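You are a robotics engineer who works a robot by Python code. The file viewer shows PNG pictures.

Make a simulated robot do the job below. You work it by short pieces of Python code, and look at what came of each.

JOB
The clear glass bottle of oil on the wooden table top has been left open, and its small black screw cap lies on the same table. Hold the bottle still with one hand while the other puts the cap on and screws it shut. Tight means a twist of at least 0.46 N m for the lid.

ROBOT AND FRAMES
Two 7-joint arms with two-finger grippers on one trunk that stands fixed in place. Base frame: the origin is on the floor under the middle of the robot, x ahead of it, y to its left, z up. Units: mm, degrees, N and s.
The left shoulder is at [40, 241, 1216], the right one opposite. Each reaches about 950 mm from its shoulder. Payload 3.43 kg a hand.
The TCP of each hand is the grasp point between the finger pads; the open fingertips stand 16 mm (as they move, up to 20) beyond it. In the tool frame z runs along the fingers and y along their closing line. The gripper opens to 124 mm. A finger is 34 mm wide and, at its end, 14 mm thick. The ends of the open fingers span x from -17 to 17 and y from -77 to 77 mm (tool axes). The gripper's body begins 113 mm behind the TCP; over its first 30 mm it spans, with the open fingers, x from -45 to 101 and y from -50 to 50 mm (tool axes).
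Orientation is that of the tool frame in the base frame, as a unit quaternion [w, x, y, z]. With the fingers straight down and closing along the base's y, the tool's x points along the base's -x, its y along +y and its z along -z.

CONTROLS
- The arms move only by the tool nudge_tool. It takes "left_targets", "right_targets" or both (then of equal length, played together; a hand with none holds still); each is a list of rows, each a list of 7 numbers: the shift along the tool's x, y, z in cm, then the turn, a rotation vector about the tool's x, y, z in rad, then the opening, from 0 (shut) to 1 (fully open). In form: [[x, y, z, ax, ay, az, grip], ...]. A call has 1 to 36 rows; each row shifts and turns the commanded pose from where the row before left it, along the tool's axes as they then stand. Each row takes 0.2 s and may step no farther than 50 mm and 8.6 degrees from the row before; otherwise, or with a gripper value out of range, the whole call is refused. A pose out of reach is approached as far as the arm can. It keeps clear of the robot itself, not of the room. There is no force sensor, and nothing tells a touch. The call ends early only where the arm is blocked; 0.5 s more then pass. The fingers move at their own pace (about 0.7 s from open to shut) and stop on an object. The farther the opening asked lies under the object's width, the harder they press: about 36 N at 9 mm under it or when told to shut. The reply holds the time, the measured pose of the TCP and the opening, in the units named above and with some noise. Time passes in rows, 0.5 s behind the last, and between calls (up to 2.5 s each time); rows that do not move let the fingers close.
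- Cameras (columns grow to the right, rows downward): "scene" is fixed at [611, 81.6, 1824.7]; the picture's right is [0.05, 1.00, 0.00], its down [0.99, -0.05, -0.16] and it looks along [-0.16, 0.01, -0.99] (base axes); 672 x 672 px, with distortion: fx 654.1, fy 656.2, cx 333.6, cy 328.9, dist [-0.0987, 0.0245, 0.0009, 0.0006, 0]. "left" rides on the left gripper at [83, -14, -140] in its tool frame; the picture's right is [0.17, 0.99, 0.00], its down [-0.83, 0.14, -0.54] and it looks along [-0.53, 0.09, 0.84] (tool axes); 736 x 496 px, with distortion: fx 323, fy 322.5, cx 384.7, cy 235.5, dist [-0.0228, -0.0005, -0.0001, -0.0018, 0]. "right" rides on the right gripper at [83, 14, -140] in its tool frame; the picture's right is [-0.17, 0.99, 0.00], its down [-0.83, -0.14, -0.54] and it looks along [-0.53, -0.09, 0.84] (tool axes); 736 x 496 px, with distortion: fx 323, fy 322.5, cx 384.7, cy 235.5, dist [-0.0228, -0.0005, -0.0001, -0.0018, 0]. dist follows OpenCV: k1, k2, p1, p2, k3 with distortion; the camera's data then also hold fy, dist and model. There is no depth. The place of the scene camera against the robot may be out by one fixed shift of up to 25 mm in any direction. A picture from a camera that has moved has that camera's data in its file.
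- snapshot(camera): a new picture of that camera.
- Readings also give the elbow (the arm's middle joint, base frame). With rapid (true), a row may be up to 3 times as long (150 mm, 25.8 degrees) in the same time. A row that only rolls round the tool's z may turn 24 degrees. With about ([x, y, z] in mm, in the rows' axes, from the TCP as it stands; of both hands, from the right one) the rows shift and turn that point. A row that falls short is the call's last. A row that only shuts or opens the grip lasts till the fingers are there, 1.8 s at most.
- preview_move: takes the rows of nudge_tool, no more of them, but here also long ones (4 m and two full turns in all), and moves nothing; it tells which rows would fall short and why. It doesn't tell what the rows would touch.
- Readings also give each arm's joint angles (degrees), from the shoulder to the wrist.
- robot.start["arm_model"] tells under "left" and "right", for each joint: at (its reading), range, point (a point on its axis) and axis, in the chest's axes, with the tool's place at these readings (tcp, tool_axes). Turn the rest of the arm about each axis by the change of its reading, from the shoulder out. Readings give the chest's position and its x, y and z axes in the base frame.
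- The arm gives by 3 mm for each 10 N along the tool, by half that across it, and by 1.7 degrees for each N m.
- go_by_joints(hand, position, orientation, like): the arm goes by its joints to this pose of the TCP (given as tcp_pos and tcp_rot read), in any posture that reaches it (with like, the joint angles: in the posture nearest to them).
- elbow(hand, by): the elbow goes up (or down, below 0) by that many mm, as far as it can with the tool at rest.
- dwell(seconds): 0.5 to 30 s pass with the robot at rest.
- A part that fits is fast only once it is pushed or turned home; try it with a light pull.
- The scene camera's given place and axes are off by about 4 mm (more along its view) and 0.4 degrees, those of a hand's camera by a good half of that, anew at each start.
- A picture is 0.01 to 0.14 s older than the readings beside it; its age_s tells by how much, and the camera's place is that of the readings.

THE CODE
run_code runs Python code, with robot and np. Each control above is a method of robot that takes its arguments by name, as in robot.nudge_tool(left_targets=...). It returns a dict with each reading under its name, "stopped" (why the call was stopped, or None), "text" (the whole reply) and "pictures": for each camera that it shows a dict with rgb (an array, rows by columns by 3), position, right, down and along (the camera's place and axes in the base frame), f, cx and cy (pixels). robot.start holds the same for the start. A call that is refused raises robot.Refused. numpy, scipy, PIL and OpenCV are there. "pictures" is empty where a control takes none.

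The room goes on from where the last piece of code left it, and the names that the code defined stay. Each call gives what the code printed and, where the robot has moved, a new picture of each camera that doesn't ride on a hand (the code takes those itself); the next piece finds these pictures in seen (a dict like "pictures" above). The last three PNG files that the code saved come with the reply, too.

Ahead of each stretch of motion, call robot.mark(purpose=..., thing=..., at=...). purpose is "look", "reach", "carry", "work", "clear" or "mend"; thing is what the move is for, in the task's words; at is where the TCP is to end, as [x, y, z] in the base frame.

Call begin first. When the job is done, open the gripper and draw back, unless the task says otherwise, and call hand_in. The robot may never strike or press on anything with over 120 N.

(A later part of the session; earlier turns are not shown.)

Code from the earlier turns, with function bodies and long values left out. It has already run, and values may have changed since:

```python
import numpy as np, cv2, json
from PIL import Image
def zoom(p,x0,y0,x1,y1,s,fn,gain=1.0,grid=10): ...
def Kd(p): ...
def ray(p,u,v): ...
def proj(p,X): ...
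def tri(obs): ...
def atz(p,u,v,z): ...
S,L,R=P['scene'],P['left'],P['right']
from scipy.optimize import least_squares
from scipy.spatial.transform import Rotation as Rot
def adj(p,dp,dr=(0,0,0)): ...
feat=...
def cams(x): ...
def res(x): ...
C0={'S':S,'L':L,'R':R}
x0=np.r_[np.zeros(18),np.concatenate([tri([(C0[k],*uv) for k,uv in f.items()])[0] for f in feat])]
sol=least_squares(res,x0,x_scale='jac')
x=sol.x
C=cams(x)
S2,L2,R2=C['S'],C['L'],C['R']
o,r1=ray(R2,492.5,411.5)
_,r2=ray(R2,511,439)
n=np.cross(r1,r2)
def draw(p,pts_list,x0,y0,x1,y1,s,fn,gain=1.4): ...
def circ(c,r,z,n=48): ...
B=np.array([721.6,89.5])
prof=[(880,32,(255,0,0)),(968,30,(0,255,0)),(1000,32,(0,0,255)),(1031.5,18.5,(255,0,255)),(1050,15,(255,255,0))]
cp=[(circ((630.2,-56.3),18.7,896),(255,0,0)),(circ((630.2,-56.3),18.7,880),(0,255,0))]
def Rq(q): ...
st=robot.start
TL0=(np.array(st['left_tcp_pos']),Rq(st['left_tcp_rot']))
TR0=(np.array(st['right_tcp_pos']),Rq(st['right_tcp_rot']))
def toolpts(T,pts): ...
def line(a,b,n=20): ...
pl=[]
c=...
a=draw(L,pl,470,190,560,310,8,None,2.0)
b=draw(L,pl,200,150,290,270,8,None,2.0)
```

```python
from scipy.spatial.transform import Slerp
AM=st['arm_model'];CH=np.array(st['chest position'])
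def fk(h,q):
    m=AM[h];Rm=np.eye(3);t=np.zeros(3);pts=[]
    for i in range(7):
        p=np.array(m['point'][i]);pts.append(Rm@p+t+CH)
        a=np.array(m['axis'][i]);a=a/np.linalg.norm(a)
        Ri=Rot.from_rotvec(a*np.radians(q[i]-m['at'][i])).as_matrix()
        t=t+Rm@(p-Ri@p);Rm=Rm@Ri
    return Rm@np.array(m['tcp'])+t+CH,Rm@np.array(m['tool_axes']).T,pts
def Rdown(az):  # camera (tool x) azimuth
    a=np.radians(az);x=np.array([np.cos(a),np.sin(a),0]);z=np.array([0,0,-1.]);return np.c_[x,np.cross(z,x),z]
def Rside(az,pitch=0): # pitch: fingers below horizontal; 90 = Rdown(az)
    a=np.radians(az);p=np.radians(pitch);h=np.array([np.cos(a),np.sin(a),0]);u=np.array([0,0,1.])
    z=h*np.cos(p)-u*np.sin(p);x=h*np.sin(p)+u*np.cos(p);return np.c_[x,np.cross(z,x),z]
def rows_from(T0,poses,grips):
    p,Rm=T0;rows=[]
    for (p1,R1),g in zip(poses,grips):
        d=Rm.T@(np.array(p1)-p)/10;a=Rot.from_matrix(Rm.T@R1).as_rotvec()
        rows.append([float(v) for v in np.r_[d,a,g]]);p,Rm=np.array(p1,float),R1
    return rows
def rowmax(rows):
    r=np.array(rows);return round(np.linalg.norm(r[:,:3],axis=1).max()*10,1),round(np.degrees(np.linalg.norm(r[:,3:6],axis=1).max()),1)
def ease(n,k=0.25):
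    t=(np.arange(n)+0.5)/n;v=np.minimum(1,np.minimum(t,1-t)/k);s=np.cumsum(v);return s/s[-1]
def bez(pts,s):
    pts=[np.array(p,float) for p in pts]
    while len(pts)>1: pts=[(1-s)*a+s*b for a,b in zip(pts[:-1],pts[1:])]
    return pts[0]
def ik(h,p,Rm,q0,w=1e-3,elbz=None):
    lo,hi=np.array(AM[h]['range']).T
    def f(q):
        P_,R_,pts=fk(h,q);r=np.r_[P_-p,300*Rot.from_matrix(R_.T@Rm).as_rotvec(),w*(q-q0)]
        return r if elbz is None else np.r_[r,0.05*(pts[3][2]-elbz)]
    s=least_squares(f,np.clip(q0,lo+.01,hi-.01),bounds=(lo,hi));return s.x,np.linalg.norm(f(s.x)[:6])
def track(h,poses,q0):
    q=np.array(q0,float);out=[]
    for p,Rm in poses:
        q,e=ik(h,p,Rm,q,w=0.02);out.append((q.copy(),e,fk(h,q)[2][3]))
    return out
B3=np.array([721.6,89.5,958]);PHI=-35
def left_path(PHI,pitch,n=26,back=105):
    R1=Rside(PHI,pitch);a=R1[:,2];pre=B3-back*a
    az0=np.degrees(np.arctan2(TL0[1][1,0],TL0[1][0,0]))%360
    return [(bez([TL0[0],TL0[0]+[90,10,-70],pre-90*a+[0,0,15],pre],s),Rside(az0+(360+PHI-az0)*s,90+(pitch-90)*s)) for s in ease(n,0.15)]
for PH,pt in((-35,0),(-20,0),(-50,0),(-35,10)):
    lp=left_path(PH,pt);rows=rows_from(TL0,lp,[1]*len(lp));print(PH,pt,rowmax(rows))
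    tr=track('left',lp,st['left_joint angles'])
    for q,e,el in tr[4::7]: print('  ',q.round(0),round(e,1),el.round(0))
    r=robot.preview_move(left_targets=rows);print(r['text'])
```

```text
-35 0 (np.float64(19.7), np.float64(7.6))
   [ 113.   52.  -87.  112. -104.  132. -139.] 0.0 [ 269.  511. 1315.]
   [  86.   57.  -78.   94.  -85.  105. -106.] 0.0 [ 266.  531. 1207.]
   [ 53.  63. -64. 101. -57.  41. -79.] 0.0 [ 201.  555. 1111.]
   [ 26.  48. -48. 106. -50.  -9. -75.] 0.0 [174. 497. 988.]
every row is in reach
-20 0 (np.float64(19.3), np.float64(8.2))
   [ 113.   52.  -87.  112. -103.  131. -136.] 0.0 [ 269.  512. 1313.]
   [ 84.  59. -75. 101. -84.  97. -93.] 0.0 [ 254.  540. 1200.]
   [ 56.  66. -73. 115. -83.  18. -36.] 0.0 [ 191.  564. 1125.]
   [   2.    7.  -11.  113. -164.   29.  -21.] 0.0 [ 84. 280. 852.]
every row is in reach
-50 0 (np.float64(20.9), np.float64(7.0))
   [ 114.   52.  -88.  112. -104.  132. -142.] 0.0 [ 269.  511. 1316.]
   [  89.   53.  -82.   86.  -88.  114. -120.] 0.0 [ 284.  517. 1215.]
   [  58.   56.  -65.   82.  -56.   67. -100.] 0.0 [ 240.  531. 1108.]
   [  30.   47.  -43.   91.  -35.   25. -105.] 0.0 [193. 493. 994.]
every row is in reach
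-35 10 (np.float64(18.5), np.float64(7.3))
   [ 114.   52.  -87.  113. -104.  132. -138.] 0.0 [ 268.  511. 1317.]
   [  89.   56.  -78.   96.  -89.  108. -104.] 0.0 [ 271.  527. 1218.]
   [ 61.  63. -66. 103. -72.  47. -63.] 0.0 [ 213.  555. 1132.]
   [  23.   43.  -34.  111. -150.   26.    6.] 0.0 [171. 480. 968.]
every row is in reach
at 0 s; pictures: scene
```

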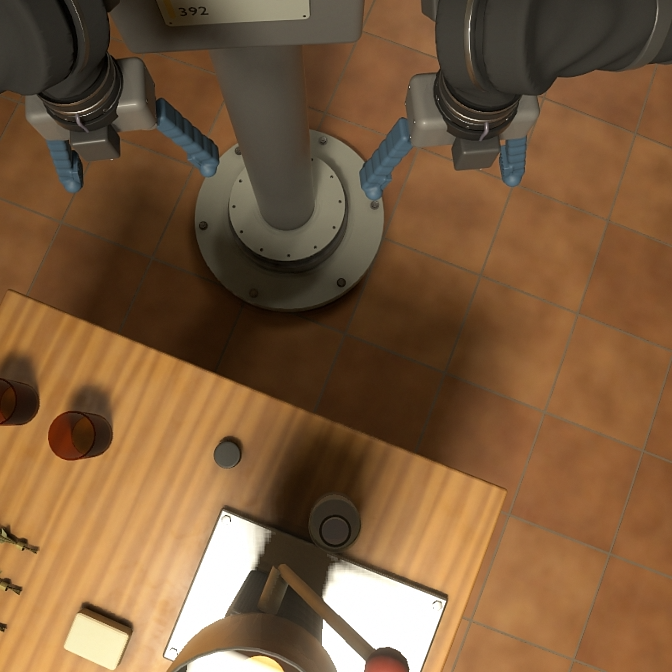

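```python
B3=np.array([721.6,89.5,969]);W=np.array([622.,-12.])
for PH,pt in((-55,0),(-62,0),(-70,0)):
    lp=left_path(PH,pt,n=22);rows=rows_from(TL0,lp,[1]*len(lp));print(PH,pt,rowmax(rows))
    R1=lp[-1][1]
    more=[(lp[-1][0]+(B3-lp[-1][0])*s,R1) for s in np.linspace(0.2,1,5)]+[(B3+(np.r_[W,969]-B3)*s,R1) for s in np.linspace(.2,1,5)]
    tr=track('left',lp+more,st['left_joint angles'])
    for i in(7,14,21,26,31): q,e,el=tr[i];print('  ',q.round(0),round(e,1),el.round(0))
    print(robot.preview_move(left_targets=rows_from(TL0,lp+more,[1]*32))['text'])
def campose(p0,T0,T):
    q=dict(p0);D=T[1]@T0[1].T
    q['position']=T[0]+D@(np.array(p0['position'])-T0[0])
    for k in('right','down','along'): q[k]=D@np.array(p0[k])
    return q
c=campose(L,TL0,(B3,Rside(-62)))
print(proj(c,[[721.6,89.5,z] for z in(1031,1047,1055,1060,1067,1075)]))
for az in(183.5,220,240):
    rp=[(bez([TR0[0],[630,-56,1150],[630,-56,905]],s),Rdown(183.5+(az-183.5)*s)) for s in ease(14)]
    rp+=[(bez([[630,-56,905],[630,-56,1100],np.r_[W,1060]],s),Rdown(az)) for s in ease(8)]
    rp+=[(np.r_[W,1060],Rdown(az-20*k)) for k in range(1,15)]
    tr=track('right',rp,st['right_joint angles']);print(az)
    for i in(13,21,35): q,e,el=tr[i];print('  ',q.round(0),round(e,1),el.round(0))
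    print(robot.preview_move(right_targets=rows_from(TR0,rp,[.5]*36))['text'])
```

```text
-55 0 (np.float64(24.8), np.float64(8.1))
   [ 100.   52.  -87.   93.  -96.  125. -132.] 0.0 [ 288.  509. 1258.]
   [  68.   53.  -70.   75.  -65.   85. -108.] 0.0 [ 268.  518. 1133.]
   [  35.   47.  -45.   86.  -36.   35. -107.] 0.0 [ 211.  494. 1009.]
   [  45.   34.  -52.   74.  -39.   31. -104.] 0.0 [ 278.  426. 1003.]
   [ 41.  36. -62.  98. -37.   4. -93.] 0.0 [257. 435. 989.]
every row is in reach
-62 0 (np.float64(25.9), np.float64(7.8))
   [ 101.   51.  -88.   91.  -97.  127. -136.] 0.0 [ 293.  504. 1262.]
   [  71.   48.  -72.   64.  -68.   97. -118.] 0.0 [ 295.  495. 1137.]
   [  41.   45.  -49.   75.  -38.   50. -112.] 0.0 [ 238.  483. 1020.]
   [  48.   32.  -53.   66.  -41.   45. -109.] 0.0 [ 294.  416. 1014.]
   [ 42.  35. -60.  93. -40.  17. -96.] 0.0 [262. 430. 990.]
every row is in reach
-70 0 (np.float64(27.2), np.float64(7.4))
   [ 102.   49.  -90.   88.  -98.  129. -141.] 0.0 [ 299.  498. 1267.]
   [  75.   41.  -76.   49.  -73.  111. -132.] 0.0 [ 329.  458. 1147.]
   [  49.   40.  -53.   60.  -44.   69. -119.] 0.0 [ 277.  458. 1034.]
   [  53.   29.  -55.   54.  -45.   62. -116.] 0.0 [ 318.  395. 1028.]
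   [  43.   33.  -58.   86.  -44.   33. -100.] 0.0 [273. 420. 993.]
every row is in reach
[[409.931  94.516]
 [418.569  50.11 ]
 [423.307  25.702]
 [426.424   9.625]
 [431.002 -14.017]
 [436.559 -42.763]]
183.5
   [  87.   14.  -95.   66. -121.  100. -162.] 0.0 [ 403. -298. 1190.]
   [ 101.    8.  -94.   62. -117.  114. -167.] 0.0 [ 401. -262. 1282.]
   [  85.    5.  -63.   62. -164.  143.   93.] 0.0 [ 408. -245. 1197.]
every row is in reach
220
   [ 107.   11. -129.   81.  -90.   65. -172.] 49.7 [ 395. -285. 1301.]
   [ 117.   11. -118.   84.  -90.   80. -172.] 70.0 [ 371. -284. 1370.]
   [ 114.    4. -119.   62.  -85.   96.   80.] 0.0 [ 384. -242. 1347.]
right hand would fall short: row 8, 9, 10, 11, 12, 13, 14, 15, 16, 17, 18, 19, 20, 21, 22, 23, 24 (row 8: joint 7 at its end (1 is at the shoulder); short by 40.0 mm and 4.0 degrees; another posture of the arm reaches the last pose)
240
   [ 114.    7. -140.   92.  -90.   49. -172.] 90.7 [ 385. -267. 1341.]
   [ 124.   10. -126.   96.  -90.   64. -172.] 118.7 [ 354. -281. 1403.]
   [ 113.    5. -118.   62.  -86.   96.   60.] 0.0 [ 384. -243. 1346.]
right hand would fall short: row 6, 7, 8, 9, 10, 11, 12, 13, 14, 15, 16, 17, 18, 19, 20, 21, 22, 23, 24 (row 6: joint 7 at its end (1 is at the shoulder); short by 11.0 mm and 2.0 degrees; another posture of the arm reaches the last pose)
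at 0 s; pictures: scene
```

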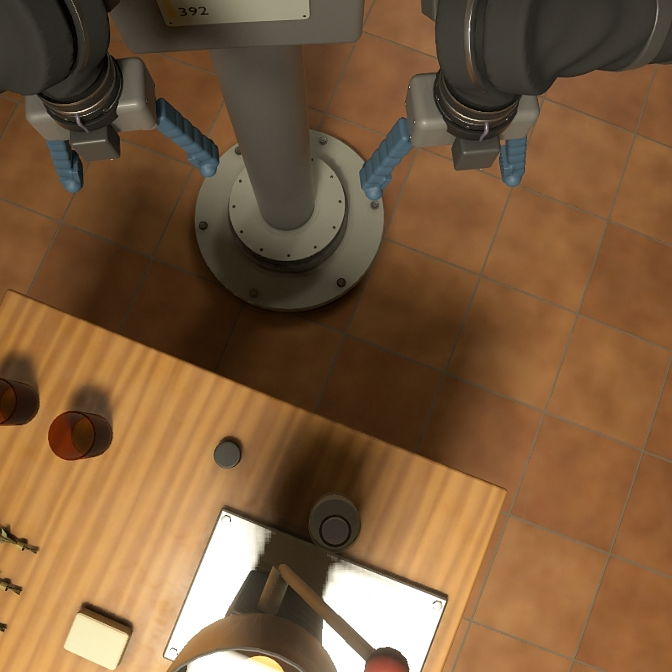

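```python
PHI=-70;AZ=175
N=24
lp=left_path(PHI,0,n=N,back=100)
CAP=np.array([630.2,-56.3])
az0=np.degrees(np.arctan2(TR0[1][1,0],TR0[1][0,0]))%360
rp=[(bez([TR0[0],[520,-70,1170],[CAP[0],CAP[1],1080],[CAP[0],CAP[1],955]],s),Rdown(az0+(AZ-az0)*s)) for s in ease(N,0.2)]
gR=[1-(1-0.48)*min(1,(i+1)/16) for i in range(N)]
lr=rows_from(TL0,lp,[1]*N);rr=rows_from(TR0,rp,gR);print(rowmax(lr),rowmax(rr))
pv=robot.preview_move(left_targets=lr,right_targets=rr)['text'];print(pv)
def meas(r,h): return np.array(r[h+'_tcp_pos']),Rq(r[h+'_tcp_rot'])
def report(r):
    print('t',r['clock'],'stopped',r['stopped'])
    for h in('left','right'):
        p,Rm=meas(r,h);c=CMD[h]
        print(h,p,'dpos',(p-c[0]).round(1),'drot(base,deg)',np.degrees(Rot.from_matrix(Rm@c[1].T).as_rotvec()).round(2),'open',r[h+'_opening'],r[h+'_joint angles'],r[h+'_elbow'])
def snap(c):
    r=robot.snapshot(camera=c);p=r['pictures'][c];p['read']={k:v for k,v in r.items() if k not in('pictures','text')};return p
if 'every row is in reach' in pv:
    robot.mark(purpose='reach',thing='bottle of oil (left hand) and its cap (right hand)',at=[float(v) for v in lp[-1][0]])
    r=robot.nudge_tool(left_targets=lr,right_targets=rr)
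    CMD={'left':lp[-1],'right':rp[-1]}
    report(r);print(r['pictures'].keys())
    L1=snap('left');R1p=snap('right')
    Image.fromarray(L1['rgb']).save('a.png');Image.fromarray(R1p['rgb']).save('b.png')
```

```text
(np.float64(25.0), np.float64(6.8)) (np.float64(26.8), np.float64(0.4))
every row is in reach
t 5.2 stopped None
left [688.6 183.2 970.7] dpos [ 1.2 -0.3  1.7] drot(base,deg) [ 0.25  0.22 -0.14] open 124.1 [49.2, 39.1, -52.2, 58.7, -45.0, 69.4, -118.6] [282.9, 454.5, 1035.6]
right [630.3 -54.3 954.9] dpos [ 0.1  2.  -0.1] drot(base,deg) [ 0.1  -0.35 -0.04] open 59.2 [91.1, 14.2, -94.7, 67.1, -120.1, 104.1, -154.9] [402.7, -301.6, 1220.4]
dict_keys([])
at 5 s; pictures: scene, a.png, b.png
```

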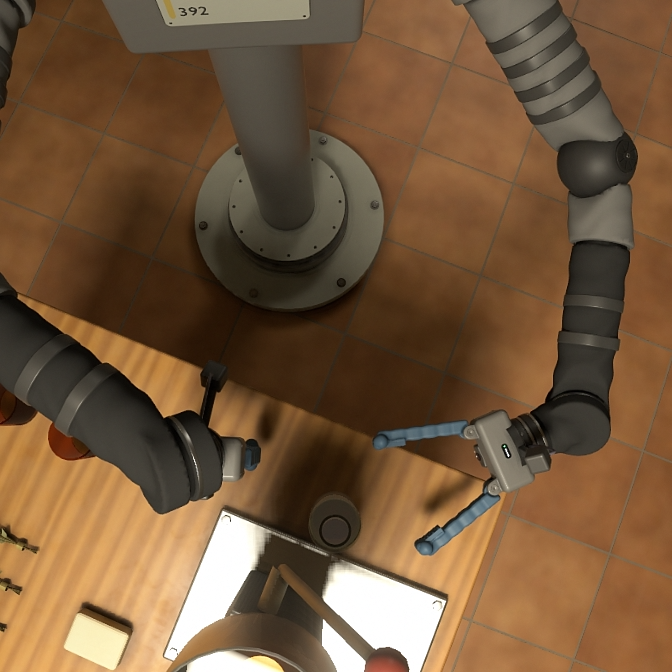

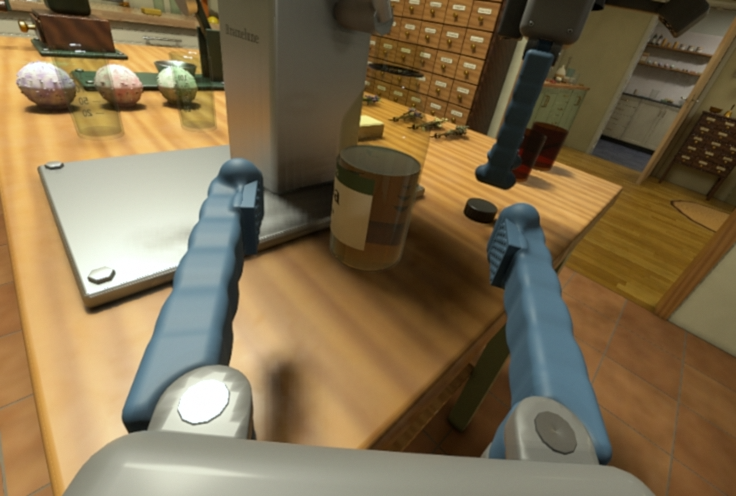

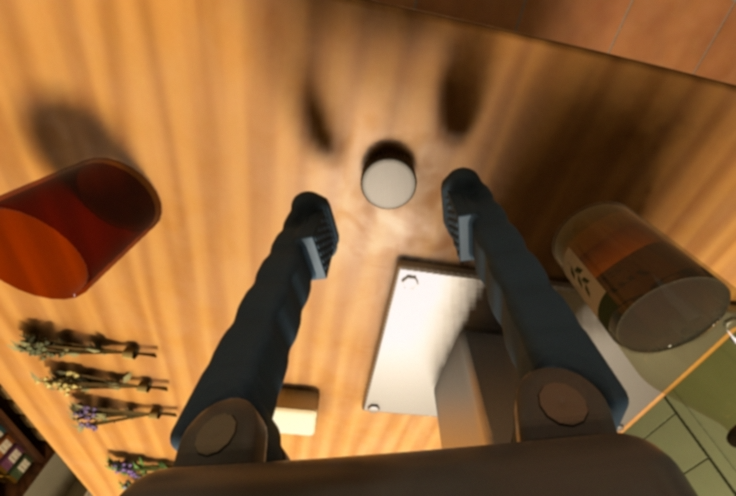

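```python
L1=snap('left');R1p=snap('right');print(L1['read']);print(R1p['read'])
pl=[(circ(B,r,z),c) for z,r,c in [(885,32,(255,0,0)),(968,30,(0,255,0)),(992,32,(0,0,255)),(1031.5,18.5,(255,0,255)),(1047,16,(255,255,0))]]
draw(L1,pl,310,20,450,280,4,'a.png',1.3)
cp=[(circ(CAP,18.7,896),(255,0,0)),(circ(CAP,18.7,885),(0,255,0))]
a=draw(R1p,cp,350,135,430,215,9,None,1.8);b=draw(L1,cp,455,185,505,235,14.4,None,2.0)
Image.fromarray(np.hstack([a,b])).save('b.png')
zoom(R1p,280,155,510,295,6,'c.png',2.0);
```

```text
{'stopped': None, 'taken': ''}
{'stopped': None, 'taken': ''}
at 5 s; pictures: a.png, b.png, c.png
```

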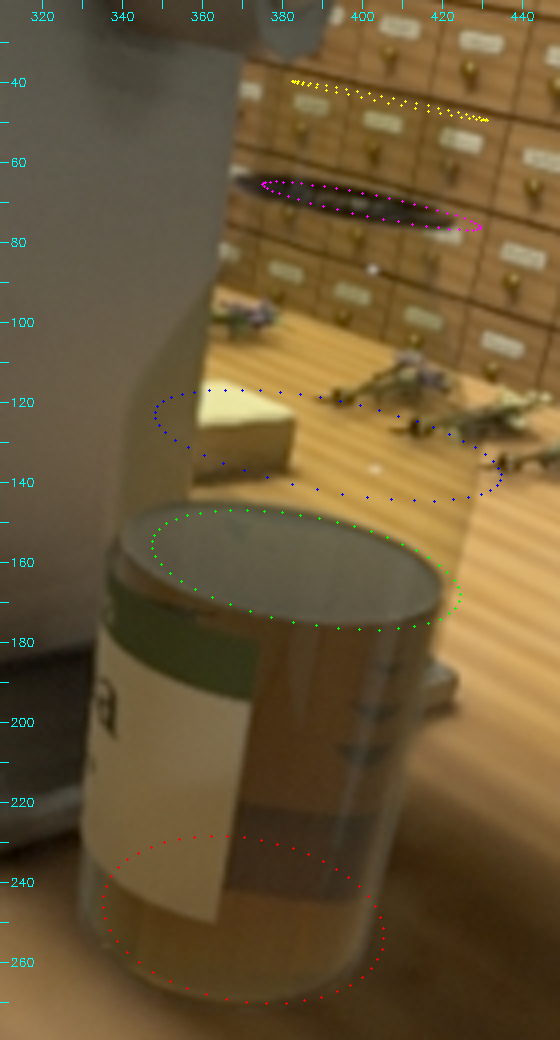

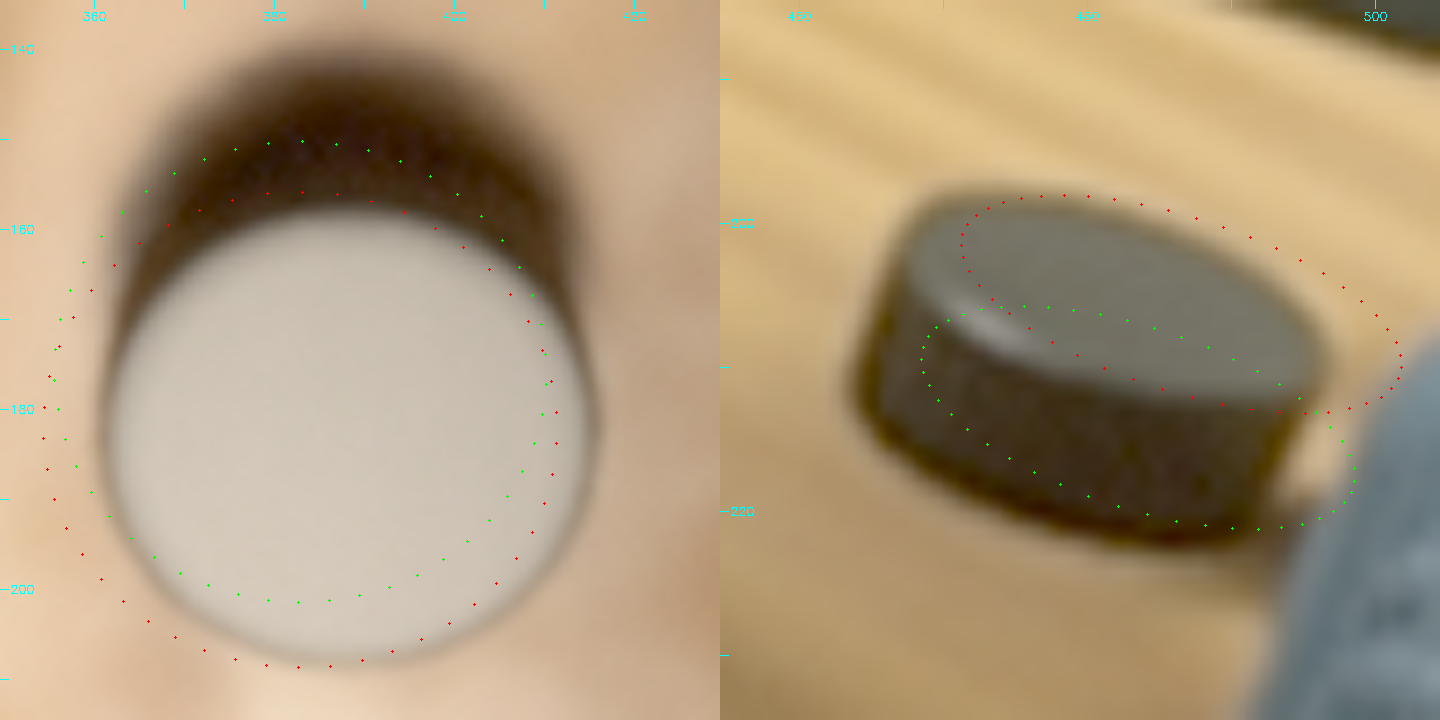

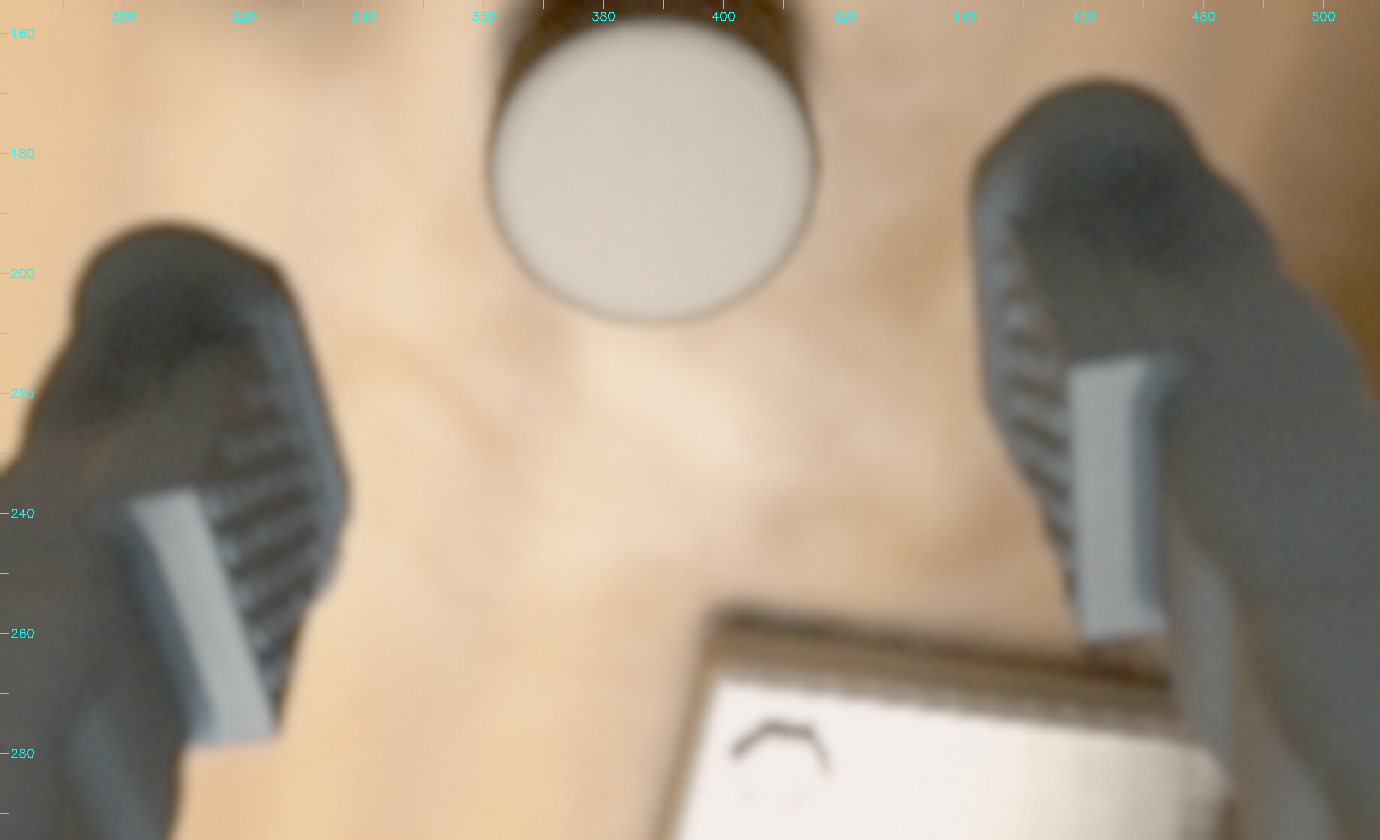

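```python
def tile(items,fn,s=12,h=14,gain=1.3):
    ims=[zoom(p,int(u)-h,int(v)-h,int(u)+h,int(v)+h,s,None,gain,grid=5) for p,u,v in items]
    while len(ims)%4: ims.append(np.zeros_like(ims[0]))
    Image.fromarray(np.vstack([np.hstack(ims[i:i+4]) for i in range(0,len(ims),4)])).save(fn)
S1=snap('scene')
tile([(L1,101,274),(L1,54,164),(R1p,409,281),(R1p,374,407),(S,226,519),(S,437,605),(S,173,652),(L,335,348),(L,291,390),(R,423,319),(R,391,377),(R,513,400)],'a.png')
zoom(L1,350,25,450,105,12,'b.png',1.3)
zoom(R1p,540,190,736,380,5,'c.png',1.8);
```

```text
at 5 s; pictures: a.png, b.png, c.png
```

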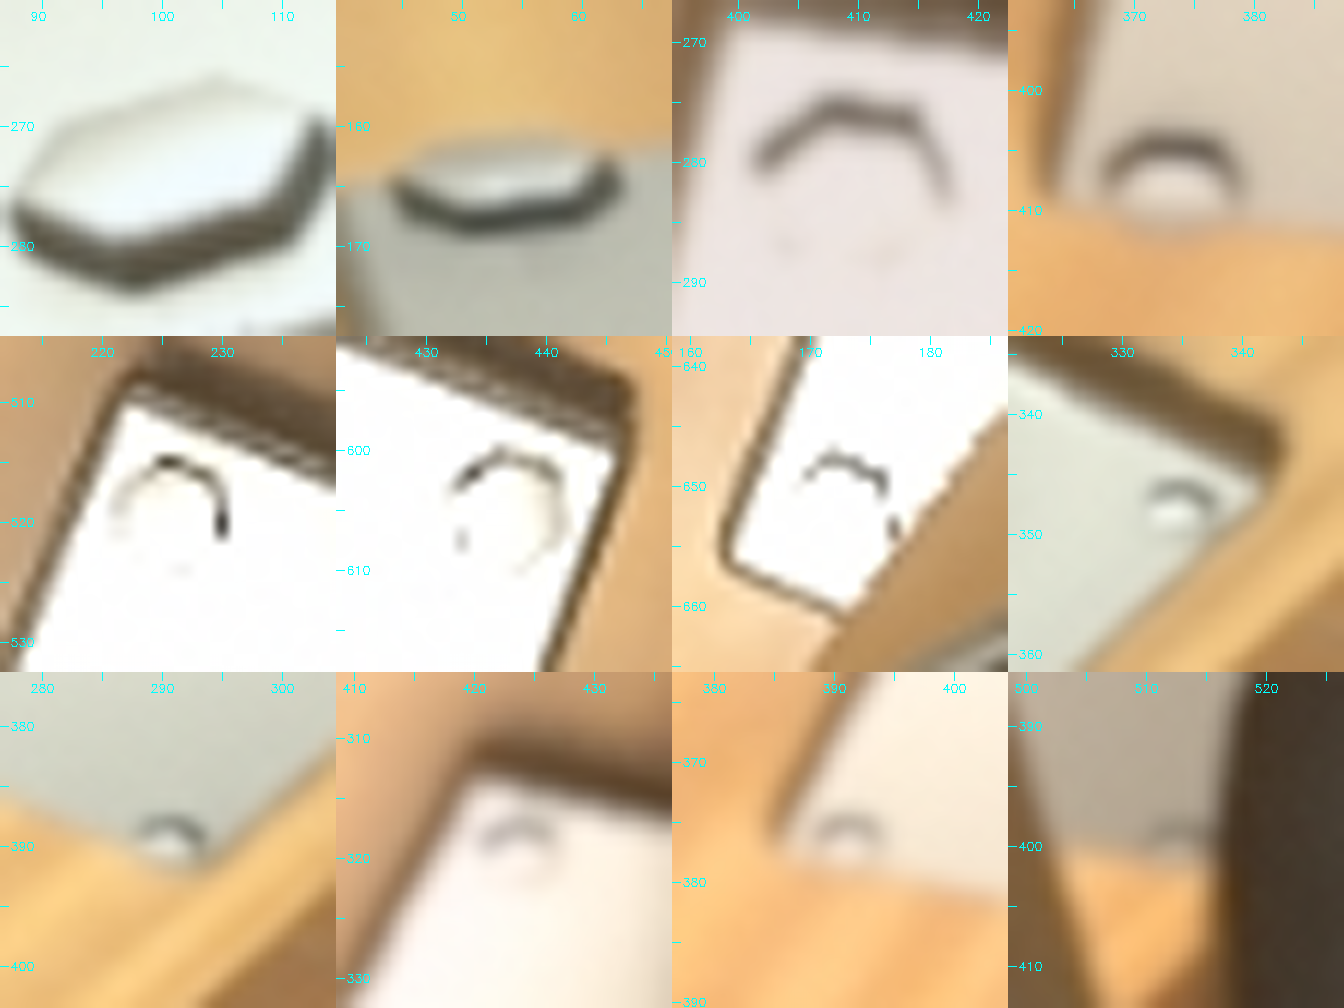

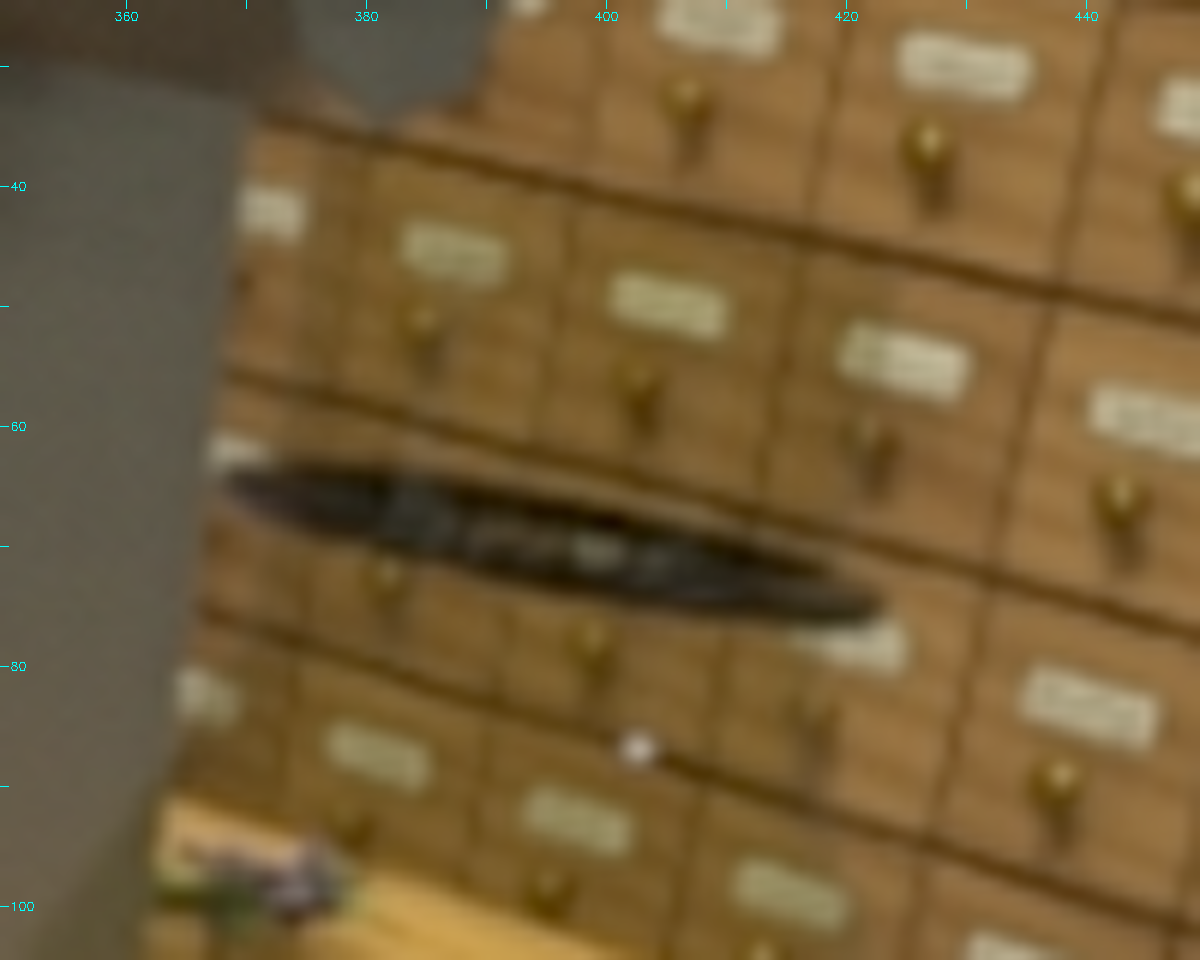

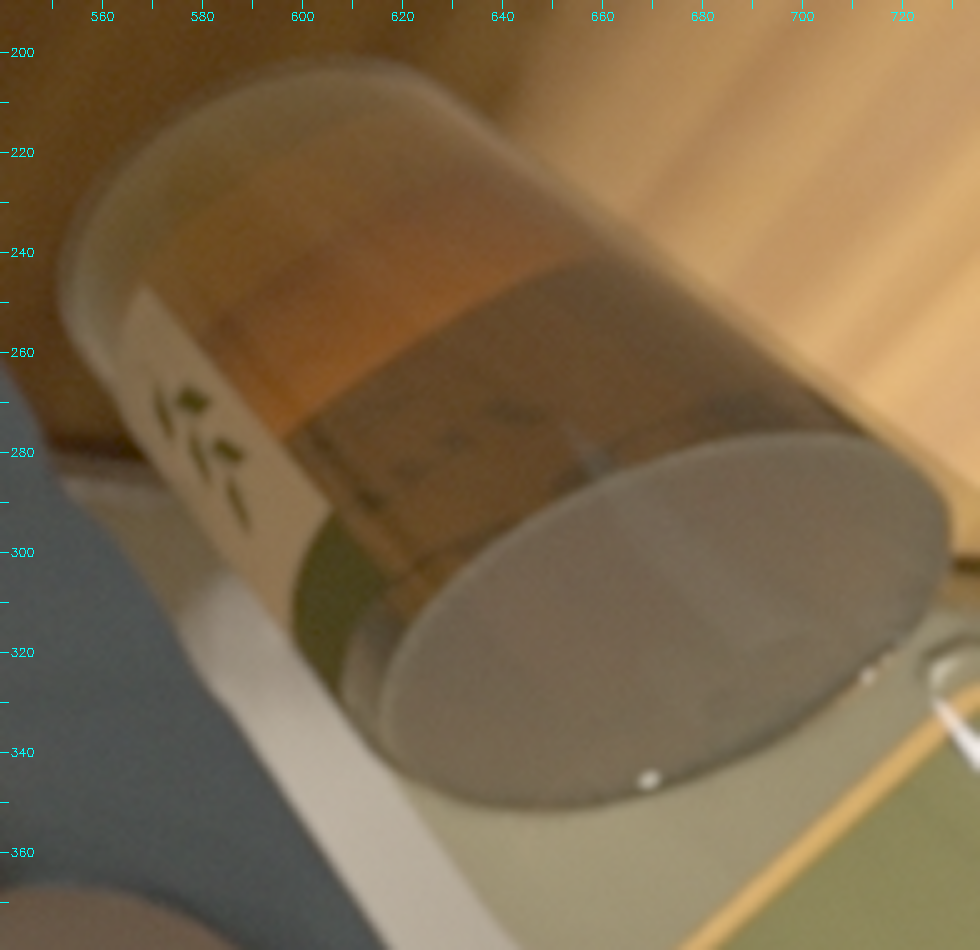

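```python
def cdist(p,c,r,z,uv,ax=None):
    pts=circ(c,r,z,180)
    q=proj(p,pts);uv=np.atleast_2d(np.array(uv,float));out=[]
    for w in uv:
        a=q;b=np.roll(q,-1,0);e=b-a;t=np.clip(((w-a)*e).sum(1)/(e*e).sum(1),0,1);d=w-(a+t[:,None]*e);i=np.argmin((d*d).sum(1))
        out.append(np.hypot(*d[i])*np.sign(e[i,0]*d[i,1]-e[i,1]*d[i,0]))
    return np.array(out)
def zp(pts,x0,y0,s,ox=0): return [((a-ox)/s+x0-0.5,b/s+y0-0.5) for a,b in pts]
def camadj(p,e,n=None):
    # e: shift+rot in the camera's own axes, n: noise in base
    A=np.c_[p['right'],p['down'],p['along']]
    q=adj(p,A@e[:3],A@e[3:])
    return q if n is None else adj(q,n[:3],n[3:])
pics={'S':(S,'s'),'L':(L,'l'),'R':(R,'r'),'L1':(L1,'l'),'R1':(R1p,'r')}
screws=[{'S':(225.7,519.7),'R':(423.5,320.0),'R1':(409.6,282.6)},
 {'S':(437.0,605.4),'L':(334.9,348.6),'L1':(100.3,272.6)},
 {'R':(513,401),'L':(290.6,390.2),'L1':(53.5,163.4)},
 {'S':(173,652.2),'R':(391.0,377.6),'R1':(373.3,408.7)}]
E={'captop':{'R1':zp([(103,420),(594,420),(350,670),(345,205),(170,598),(520,600),(190,262),(505,262)],350,135,9),
             'L1':zp([(903,255),(1330,362),(1010,190),(1150,215),(1260,270),(1200,408),(1050,370)],455,185,14.4,720),
             'S':[(213.6,454.5),(240.0,454),(226.8,467.8),(227,441.0)]},
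   'capbot':{'L1':zp([(848,385),(880,445),(1000,512),(1100,540),(1200,548)],455,185,14.4,720)},
   'oil':{'R1':zp([(383,720),(450,590),(600,477),(810,433),(950,530),(880,660),(750,750),(550,812),(430,795)],540,190,5),
          'L1':zp([(121,545),(220,502),(350,520),(441,590),(330,626),(200,607)],310,20,4),
          'L':zp([(215,565),(330,490),(505,595),(400,573+1),(520,535)],0,0,1)[:0]},
   'ring':{'L1':zp([(224,480),(886,610),(500,487),(600,512),(560,582),(700,612)],350,25,12),
           'L':zp([(198,335),(555,385),(350,258),(430,482)],220,330,14),
           'S':zp([(595,555),(755,555),(675,474),(675,635)],200,420,5)}}
keys=list(pics)
def unpack(x):
    e={'s':x[0:6],'l':x[6:12],'r':x[12:18]};n={k:x[18+6*i:24+6*i] for i,k in enumerate(keys)}
    C={k:camadj(p,e[t],n[k]) for k,(p,t) in pics.items()};return C,e,n,x[48:]
def res(x):
    C,e,n,y=unpack(x);r=[]
    for i,f in enumerate(screws):
        for k,uv in f.items(): r+=list((proj(C[k],[y[2*i],y[2*i+1],y[8]])[0]-uv)/0.5)
    cx,cy,cr,zt,zb,bx,by,ro,zo,rr_,zr=y[9:20]
    for nm,(c,rad,z) in {'captop':((cx,cy),cr,zt),'capbot':((cx,cy),cr,zb),'oil':((bx,by),ro,zo),'ring':((bx,by),rr_,zr)}.items():
        for k,uv in E[nm].items():
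            if len(uv): r+=list(cdist(C[k],c,rad,z,uv)/0.7)
    r+=list((proj(C['R'],[cx,cy,zt])[0]-(424.3,284.5))/0.6)
    for k,uv in {'L':(259.5,323.7),'R':(514.5,345.5)}.items(): r+=list((proj(C[k],[bx,by,zo])[0]-uv)/0.7)
    r+=list(e['s'][:3]/13)+list(e['s'][3:]/0.005)
    for t in'lr': r+=list(e[t][:3]/1.5)+list(e[t][3:]/0.003)
    for k in keys: r+=list(n[k][:3]/(0.7 if k!='S' else .01))+list(n[k][3:]/(0.002 if k!='S' else 1e-5))
    return np.array(r)
x0=np.r_[np.zeros(48),719,-61,849,225,1027,145,895,-140,895, 632,-54,18.5,896,883,724,91,30,968,18.5,1031]
x0[0]=10
sol=least_squares(res,x0,x_scale='jac');x=sol.x;C,e,n,y=unpack(x)
print(sol.cost,len(sol.fun));print(e);print(n);print(y[:9]);
sd=np.sqrt(np.diag(np.linalg.inv(sol.jac.T@sol.jac)))
for nm,v,s_ in zip('cx cy cr zt zb bx by ro zo rr zr'.split(),y[9:],sd[57:]): print(nm,round(v,1),round(s_,2))
EC=e
```

```text
18.17031952662771 131
{'s': array([12.519, -1.372,  0.04 , -0.003,  0.002, -0.   ]), 'l': array([ 0.646,  0.565,  0.378, -0.001,  0.   ,  0.   ]), 'r': array([-1.522,  1.633, -0.674,  0.   ,  0.002,  0.001])}
{'S': array([-0.,  0.,  0.,  0., -0., -0.]), 'L': array([-0.014,  0.152, -0.189,  0.   ,  0.001,  0.   ]), 'R': array([ 0.101,  0.285, -0.051,  0.001,  0.001,  0.002]), 'L1': array([-0.073,  0.171, -0.126,  0.002,  0.   ,  0.   ]), 'R1': array([-0.011, -0.644,  0.366,  0.   , -0.001, -0.001])}
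[ 723.518  -59.702  854.318  226.5   1031.195  146.561  899.899 -139.455  893.358]
cx 634.4 1.15
cy -55.4 1.33
cr 18.5 0.19
zt 893.3 1.37
zb 879.6 1.43
bx 725.1 1.21
by 91.2 1.02
ro 31.2 0.21
zo 966.8 1.07
rr 18.9 0.3
zr 1030.2 1.03
at 5 s; pictures: none, as the robot has not moved
```

```python
# camera mount in tool frame (nominal)
def mount(p,T):
    A=np.c_[p['right'],p['down'],p['along']];return T[1].T@(np.array(p['position'])-T[0]),T[1].T@A
print(mount(L,TL0),mount(R,TR0))
print(mount(L1,meas(r,'left')),mount(R1p,meas(r,'right')))
for i in range(5):
    a=snap('left');b=snap('right');print(a['position'],a['along'].round(4).tolist(),b['position'],b['along'].round(4).tolist())
print(r['text'])
```

```text
(array([  82.214,  -13.656, -140.004]), array([[ 0.166, -0.829, -0.533],
       [ 0.986,  0.14 ,  0.089],
       [ 0.001, -0.541,  0.841]])) (array([  83.835,   14.612, -139.732]), array([[-0.169, -0.83 , -0.531],
       [ 0.986, -0.143, -0.09 ],
       [-0.001, -0.539,  0.842]]))
(array([  81.362,  -14.495, -141.446]), array([[ 0.166, -0.832, -0.53 ],
       [ 0.986,  0.14 ,  0.089],
       [ 0.   , -0.537,  0.843]])) (array([  83.93 ,   13.011, -138.169]), array([[-0.162, -0.832, -0.53 ],
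       [ 0.987, -0.136, -0.088],
       [ 0.001, -0.537,  0.843]]))
[ 654.5  320.8 1052.8] [0.2007, -0.821, -0.5345] [ 547.   -34.2 1092.6] [0.5255, -0.1327, -0.8403]
[ 654.5  320.8 1052.8] [0.2007, -0.821, -0.5345] [ 547.   -34.2 1092.6] [0.5255, -0.1327, -0.8403]
[ 654.5  320.8 1052.8] [0.2007, -0.821, -0.5345] [ 547.   -34.2 1092.6] [0.5255, -0.1327, -0.8403]
[ 654.5  320.8 1052.8] [0.2007, -0.821, -0.5345] [ 547.   -34.2 1092.6] [0.5255, -0.1327, -0.8403]
[ 654.5  320.8 1052.8] [0.2007, -0.821, -0.5345] [ 547.   -34.2 1092.6] [0.5255, -0.1327, -0.8403]
clock: 5.2
left_tcp_pos: [688.6, 183.2, 970.7]
left_tcp_rot: [0.406, 0.581, -0.407, 0.577]
left_opening: 124.1
left_joint angles: [49.2, 39.1, -52.2, 58.7, -45.0, 69.4, -118.6]
left_elbow: [282.9, 454.5, 1035.6]
right_tcp_pos: [630.3, -54.3, 954.9]
right_tcp_rot: [0.003, 0.044, 0.999, 0.001]
right_opening: 59.2
right_joint angles: [91.1, 14.2, -94.7, 67.1, -120.1, 104.1, -154.9]
right_elbow: [402.7, -301.6, 1220.4]
left joints allow a turn about the tool's z of: [60.0, -330.0]
right joints allow a turn about the tool's z of: [340.0, -20.0]
chest position: [0.8, -0.3, 1214.6]
chest axes: [[1.0, 0.0, 0.0], [0.0, 1.0, 0.0], [0.0, 0.0, 1.0]]
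at 5 s; pictures: none, as the robot has not moved
```

```python
def orth(A):
    u,_,v=np.linalg.svd(A);return u@v
MA={'left':orth(np.array([[0.166,-0.8305,-0.5315],[0.986,0.140,0.0895],[0,-0.539,0.842]])),
    'right':orth(np.array([[-0.166,-0.8305,-0.5315],[0.986,-0.140,-0.0895],[0,-0.539,0.842]]))}
MP={'left':np.array([83,-14,-140.]),'right':np.array([83,14,-140.])}
def tcp_of(p,h):
    A=np.c_[p['right'],p['down'],p['along']];Rm=orth(A)@MA[h].T;return np.array(p['position'])-Rm@MP[h],Rm
def dev(T,c): return (T[0]-c[0]).round(1),np.degrees(Rot.from_matrix(T[1]@c[1].T).as_rotvec()).round(2)
print(dev(tcp_of(L1,'left'),CMD['left']),dev(tcp_of(R1p,'right'),CMD['right']))
print(dev(tcp_of(L,'left'),TL0),dev(tcp_of(R,'right'),TR0))
offL=(tcp_of(L1,'left')[0]+meas(r,'left')[0])/2-CMD['left'][0]
offR=(tcp_of(R1p,'right')[0]+meas(r,'right')[0])/2-CMD['right'][0]
print(offL,offR)
B=np.array([725.1,91.2]);CAP=np.array([634.4,-55.4]);ZT=879.8
aL=Rside(PHI)[:,2]
gL=np.r_[B,966.]+1.0*aL-offL
gRp=np.r_[CAP,ZT+20+3]-offR
N=9
lp=[(bez([CMD['left'][0],gL-55*aL,gL],s),Rside(PHI)) for s in ease(N,0.3)]
rp=[(bez([CMD['right'][0],gRp+[0,0,30],gRp],s),Rdown(AZ)) for s in ease(N,0.3)]
gl=[1,1,1,0.96,0.9,0.84,0.78,0.73,0.68];gr=[0.48]*N
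lp+=[lp[-1]]*4;rp+=[rp[-1]]*4;gl+=[0.6,0.53,0.46,0.40];gr+=[0.48]*4
lr=rows_from(CMD['left'],lp,gl);rr=rows_from(CMD['right'],rp,gr);print(rowmax(lr),rowmax(rr))
pv=robot.preview_move(left_targets=lr,right_targets=rr)['text'];print(pv)
if 'every row is in reach' in pv:
    robot.mark(purpose='reach',thing='bottle of oil (left hand) and its cap (right hand)',at=[float(v) for v in gL+offL])
    r=robot.nudge_tool(left_targets=lr,right_targets=rr)
    CMD={'left':lp[-1],'right':rp[-1]}
    report(r)
    L2p=snap('left');R2p=snap('right')
    print(dev(tcp_of(L2p,'left'),CMD['left']),dev(tcp_of(R2p,'right'),CMD['right']))
    Image.fromarray(L2p['rgb']).save('a.png');Image.fromarray(R2p['rgb']).save('b.png')
```

```text
(array([1.3, 1.1, 0.3]), array([ 0.16,  0.18, -0.11])) (array([-1.1,  1.4, -2.1]), array([ 0.08, -0.23,  0.18]))
(array([1. , 0.4, 0.2]), array([-0.03, -0.11,  0.02])) (array([-0.9,  0.4, -0.3]), array([ 0.05,  0.  , -0.17]))
[1.256 0.44  1.009] [-0.508  1.687 -1.103]
(np.float64(16.4), np.float64(0.0)) (np.float64(8.5), np.float64(0.0))
every row is in reach
t 8.8 stopped None
left [725.1  90.3 964.2] dpos [ 0.9  0.5 -0.8] drot(base,deg) [ 0.06 -0.34  0.17] open 62.5 [52.7, 27.5, -53.4, 52.2, -47.0, 63.0, -116.8] [316.8, 389.7, 1028.0]
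right [635.1 -55.4 903.1] dpos [ 0.2  1.7 -0.8] drot(base,deg) [ 0.1  -0.35 -0.04] open 59.2 [86.5, 13.2, -95.6, 64.3, -120.8, 99.1, -154.1] [404.0, -295.2, 1188.7]
(array([-0.3,  0.3, -0. ]), array([ 0.02, -0.35,  0.24])) (array([ 0.5,  2.3, -0.9]), array([ 0.09, -0.25,  0.08]))
at 9 s; pictures: scene, a.png, b.png
```

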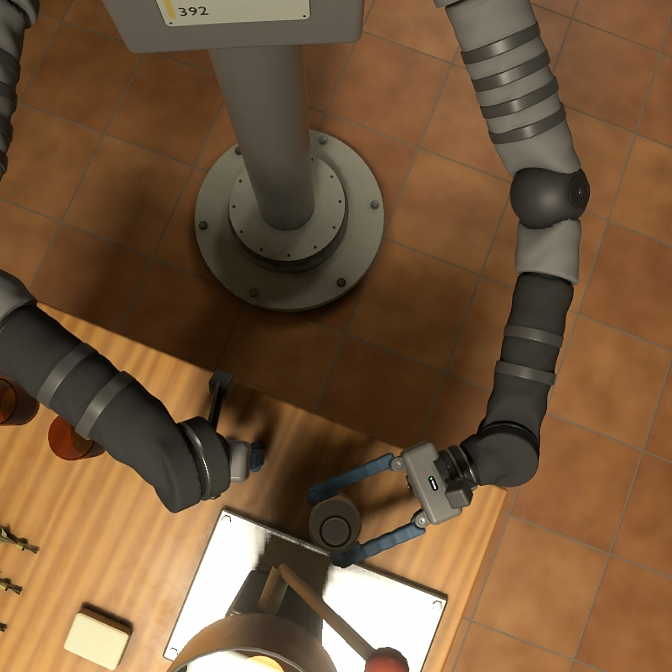

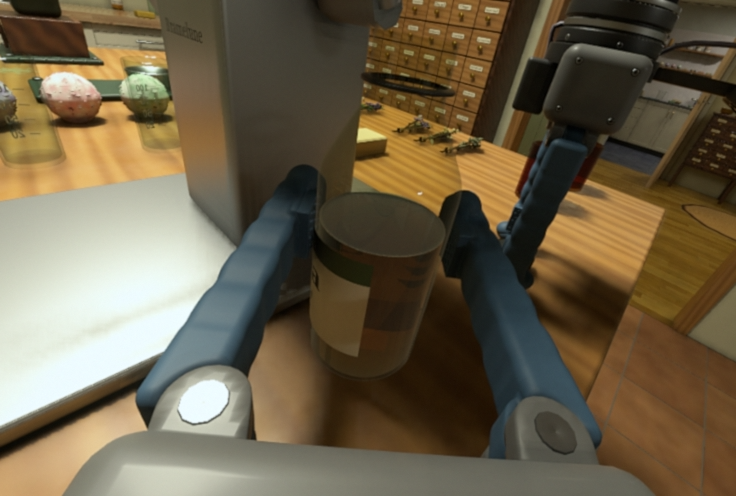

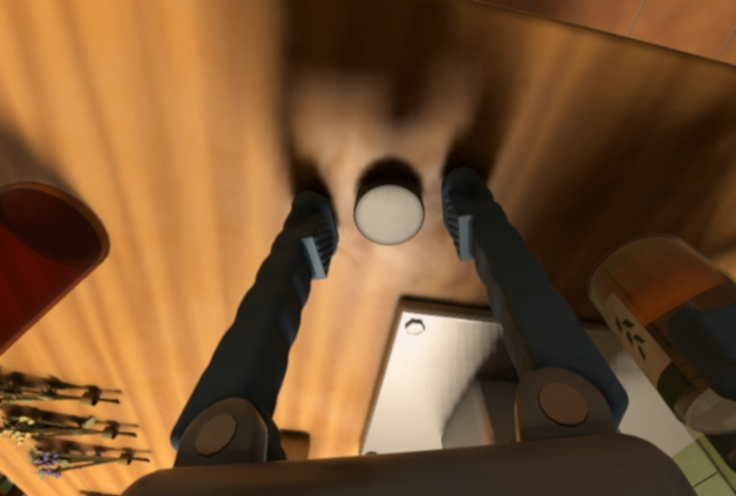

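```python
def cam(p,t): return camadj(p,EC[t])
def edgefit(p,c,r0,z,sign,angs=None,w=4,free_r=True,gain=None):
    # sample radial profiles in the image, take strongest edge of the given sign (outward gradient)
    g=cv2.GaussianBlur(p['rgb'].astype(np.float32).mean(2),(0,0),0.6)
    from scipy.ndimage import map_coordinates as mc
    if angs is None: angs=np.arange(0,360,10)
    a=np.radians(angs);pts=np.c_[c[0]+r0*np.cos(a),c[1]+r0*np.sin(a),np.full(len(a),z)]
    q=proj(p,pts);q2=proj(p,np.c_[c[0]+r0*np.cos(a+.01),c[1]+r0*np.sin(a+.01),np.full(len(a),z)]);t=q2-q;nrm=np.c_[t[:,1],-t[:,0]];nrm/=np.linalg.norm(nrm,axis=1)[:,None]
    cc=proj(p,[c[0],c[1],z])[0];nrm*=np.sign(((q-cc)*nrm).sum(1))[:,None]
    ts=np.arange(-w,w+.01,0.1);out=[]
    for qi,ni in zip(q,nrm):
        s=qi+ts[:,None]*ni;v=mc(g,[s[:,1],s[:,0]],order=3);d=np.gradient(v)*sign;out.append(s[np.argmax(d)])
    return np.array(out)
def fitc(p,uv,c,rad,z,free='xy'):
    def f(v):
        d=dict(x=c[0],y=c[1],r=rad,z=z);d.update(zip(free,v));return cdist(p,(d['x'],d['y']),d['r'],d['z'],uv)
    d0=dict(x=c[0],y=c[1],r=rad,z=z);s=least_squares(f,[d0[k] for k in free],loss='soft_l1',f_scale=0.4);return dict(zip(free,s.x.round(2))),s.fun.std().round(2)
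for nm,p in(('R1',R1p),('R2',R2p)):
    c=cam(p,'r');uv=edgefit(c,CAP,18,893.3,-1,w=5);print(nm,fitc(c,uv,CAP,18,893.3,'xyr'),tcp_of(p,'right')[0])
    if nm=='R1': uv1=uv
    else: uv2=uv
def f(v): return np.r_[cdist(cam(R1p,'r'),v[:2],v[2],v[3],uv1),cdist(cam(R2p,'r'),v[:2],v[2],v[3],uv2)]
print(least_squares(f,[634,-55,18,893]).x)
c=cam(R2p,'r');T=tcp_of(R2p,'right')
pl=[(circ(CAP,18.5,893.3),(255,0,0)),(circ(CAP,18.5,879.6),(0,255,0))]
for s in(1,-1):
    pl+=[(toolpts(T,line((-17,s*29.6,13),(17,s*29.6,13))),(255,255,0)),(toolpts(T,line((0,s*29.6,-15),(0,s*29.6,20))),(0,255,255))]
draw(c,pl,280,145,510,295,6,'a.png',2.0)
c=cam(L2p,'l')
pl=[(circ(CAP,18.5,893.3),(255,0,0)),(circ(CAP,18.5,879.6),(0,255,0))]
for s in(1,-1): pl+=[(toolpts(T,line((-17,s*36.6,20),(17,s*36.6,20))),(255,255,0))]
draw(c,pl,470,200,570,310,9,'b.png',2.2)
pl=[(circ(B,r_,z),cl) for z,r_,cl in [(880,32.5,(255,0,0)),(966.8,31.2,(0,255,0)),(1030.2,18.9,(255,0,255)),(1047,16,(255,255,0))]]
draw(c,pl,280,10,500,390,3,'c.png',1.5);
```

```text
R1 ({'x': np.float64(633.73), 'y': np.float64(-54.42), 'r': np.float64(17.48)}, np.float64(0.18)) [629.085 -54.926 952.895]
R2 ({'x': np.float64(636.38), 'y': np.float64(-53.83), 'r': np.float64(17.82)}, np.float64(0.22)) [635.402 -54.746 903.023]
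[626.161 -52.041  15.723 911.66 ]
at 9 s; pictures: a.png, b.png, c.png
```

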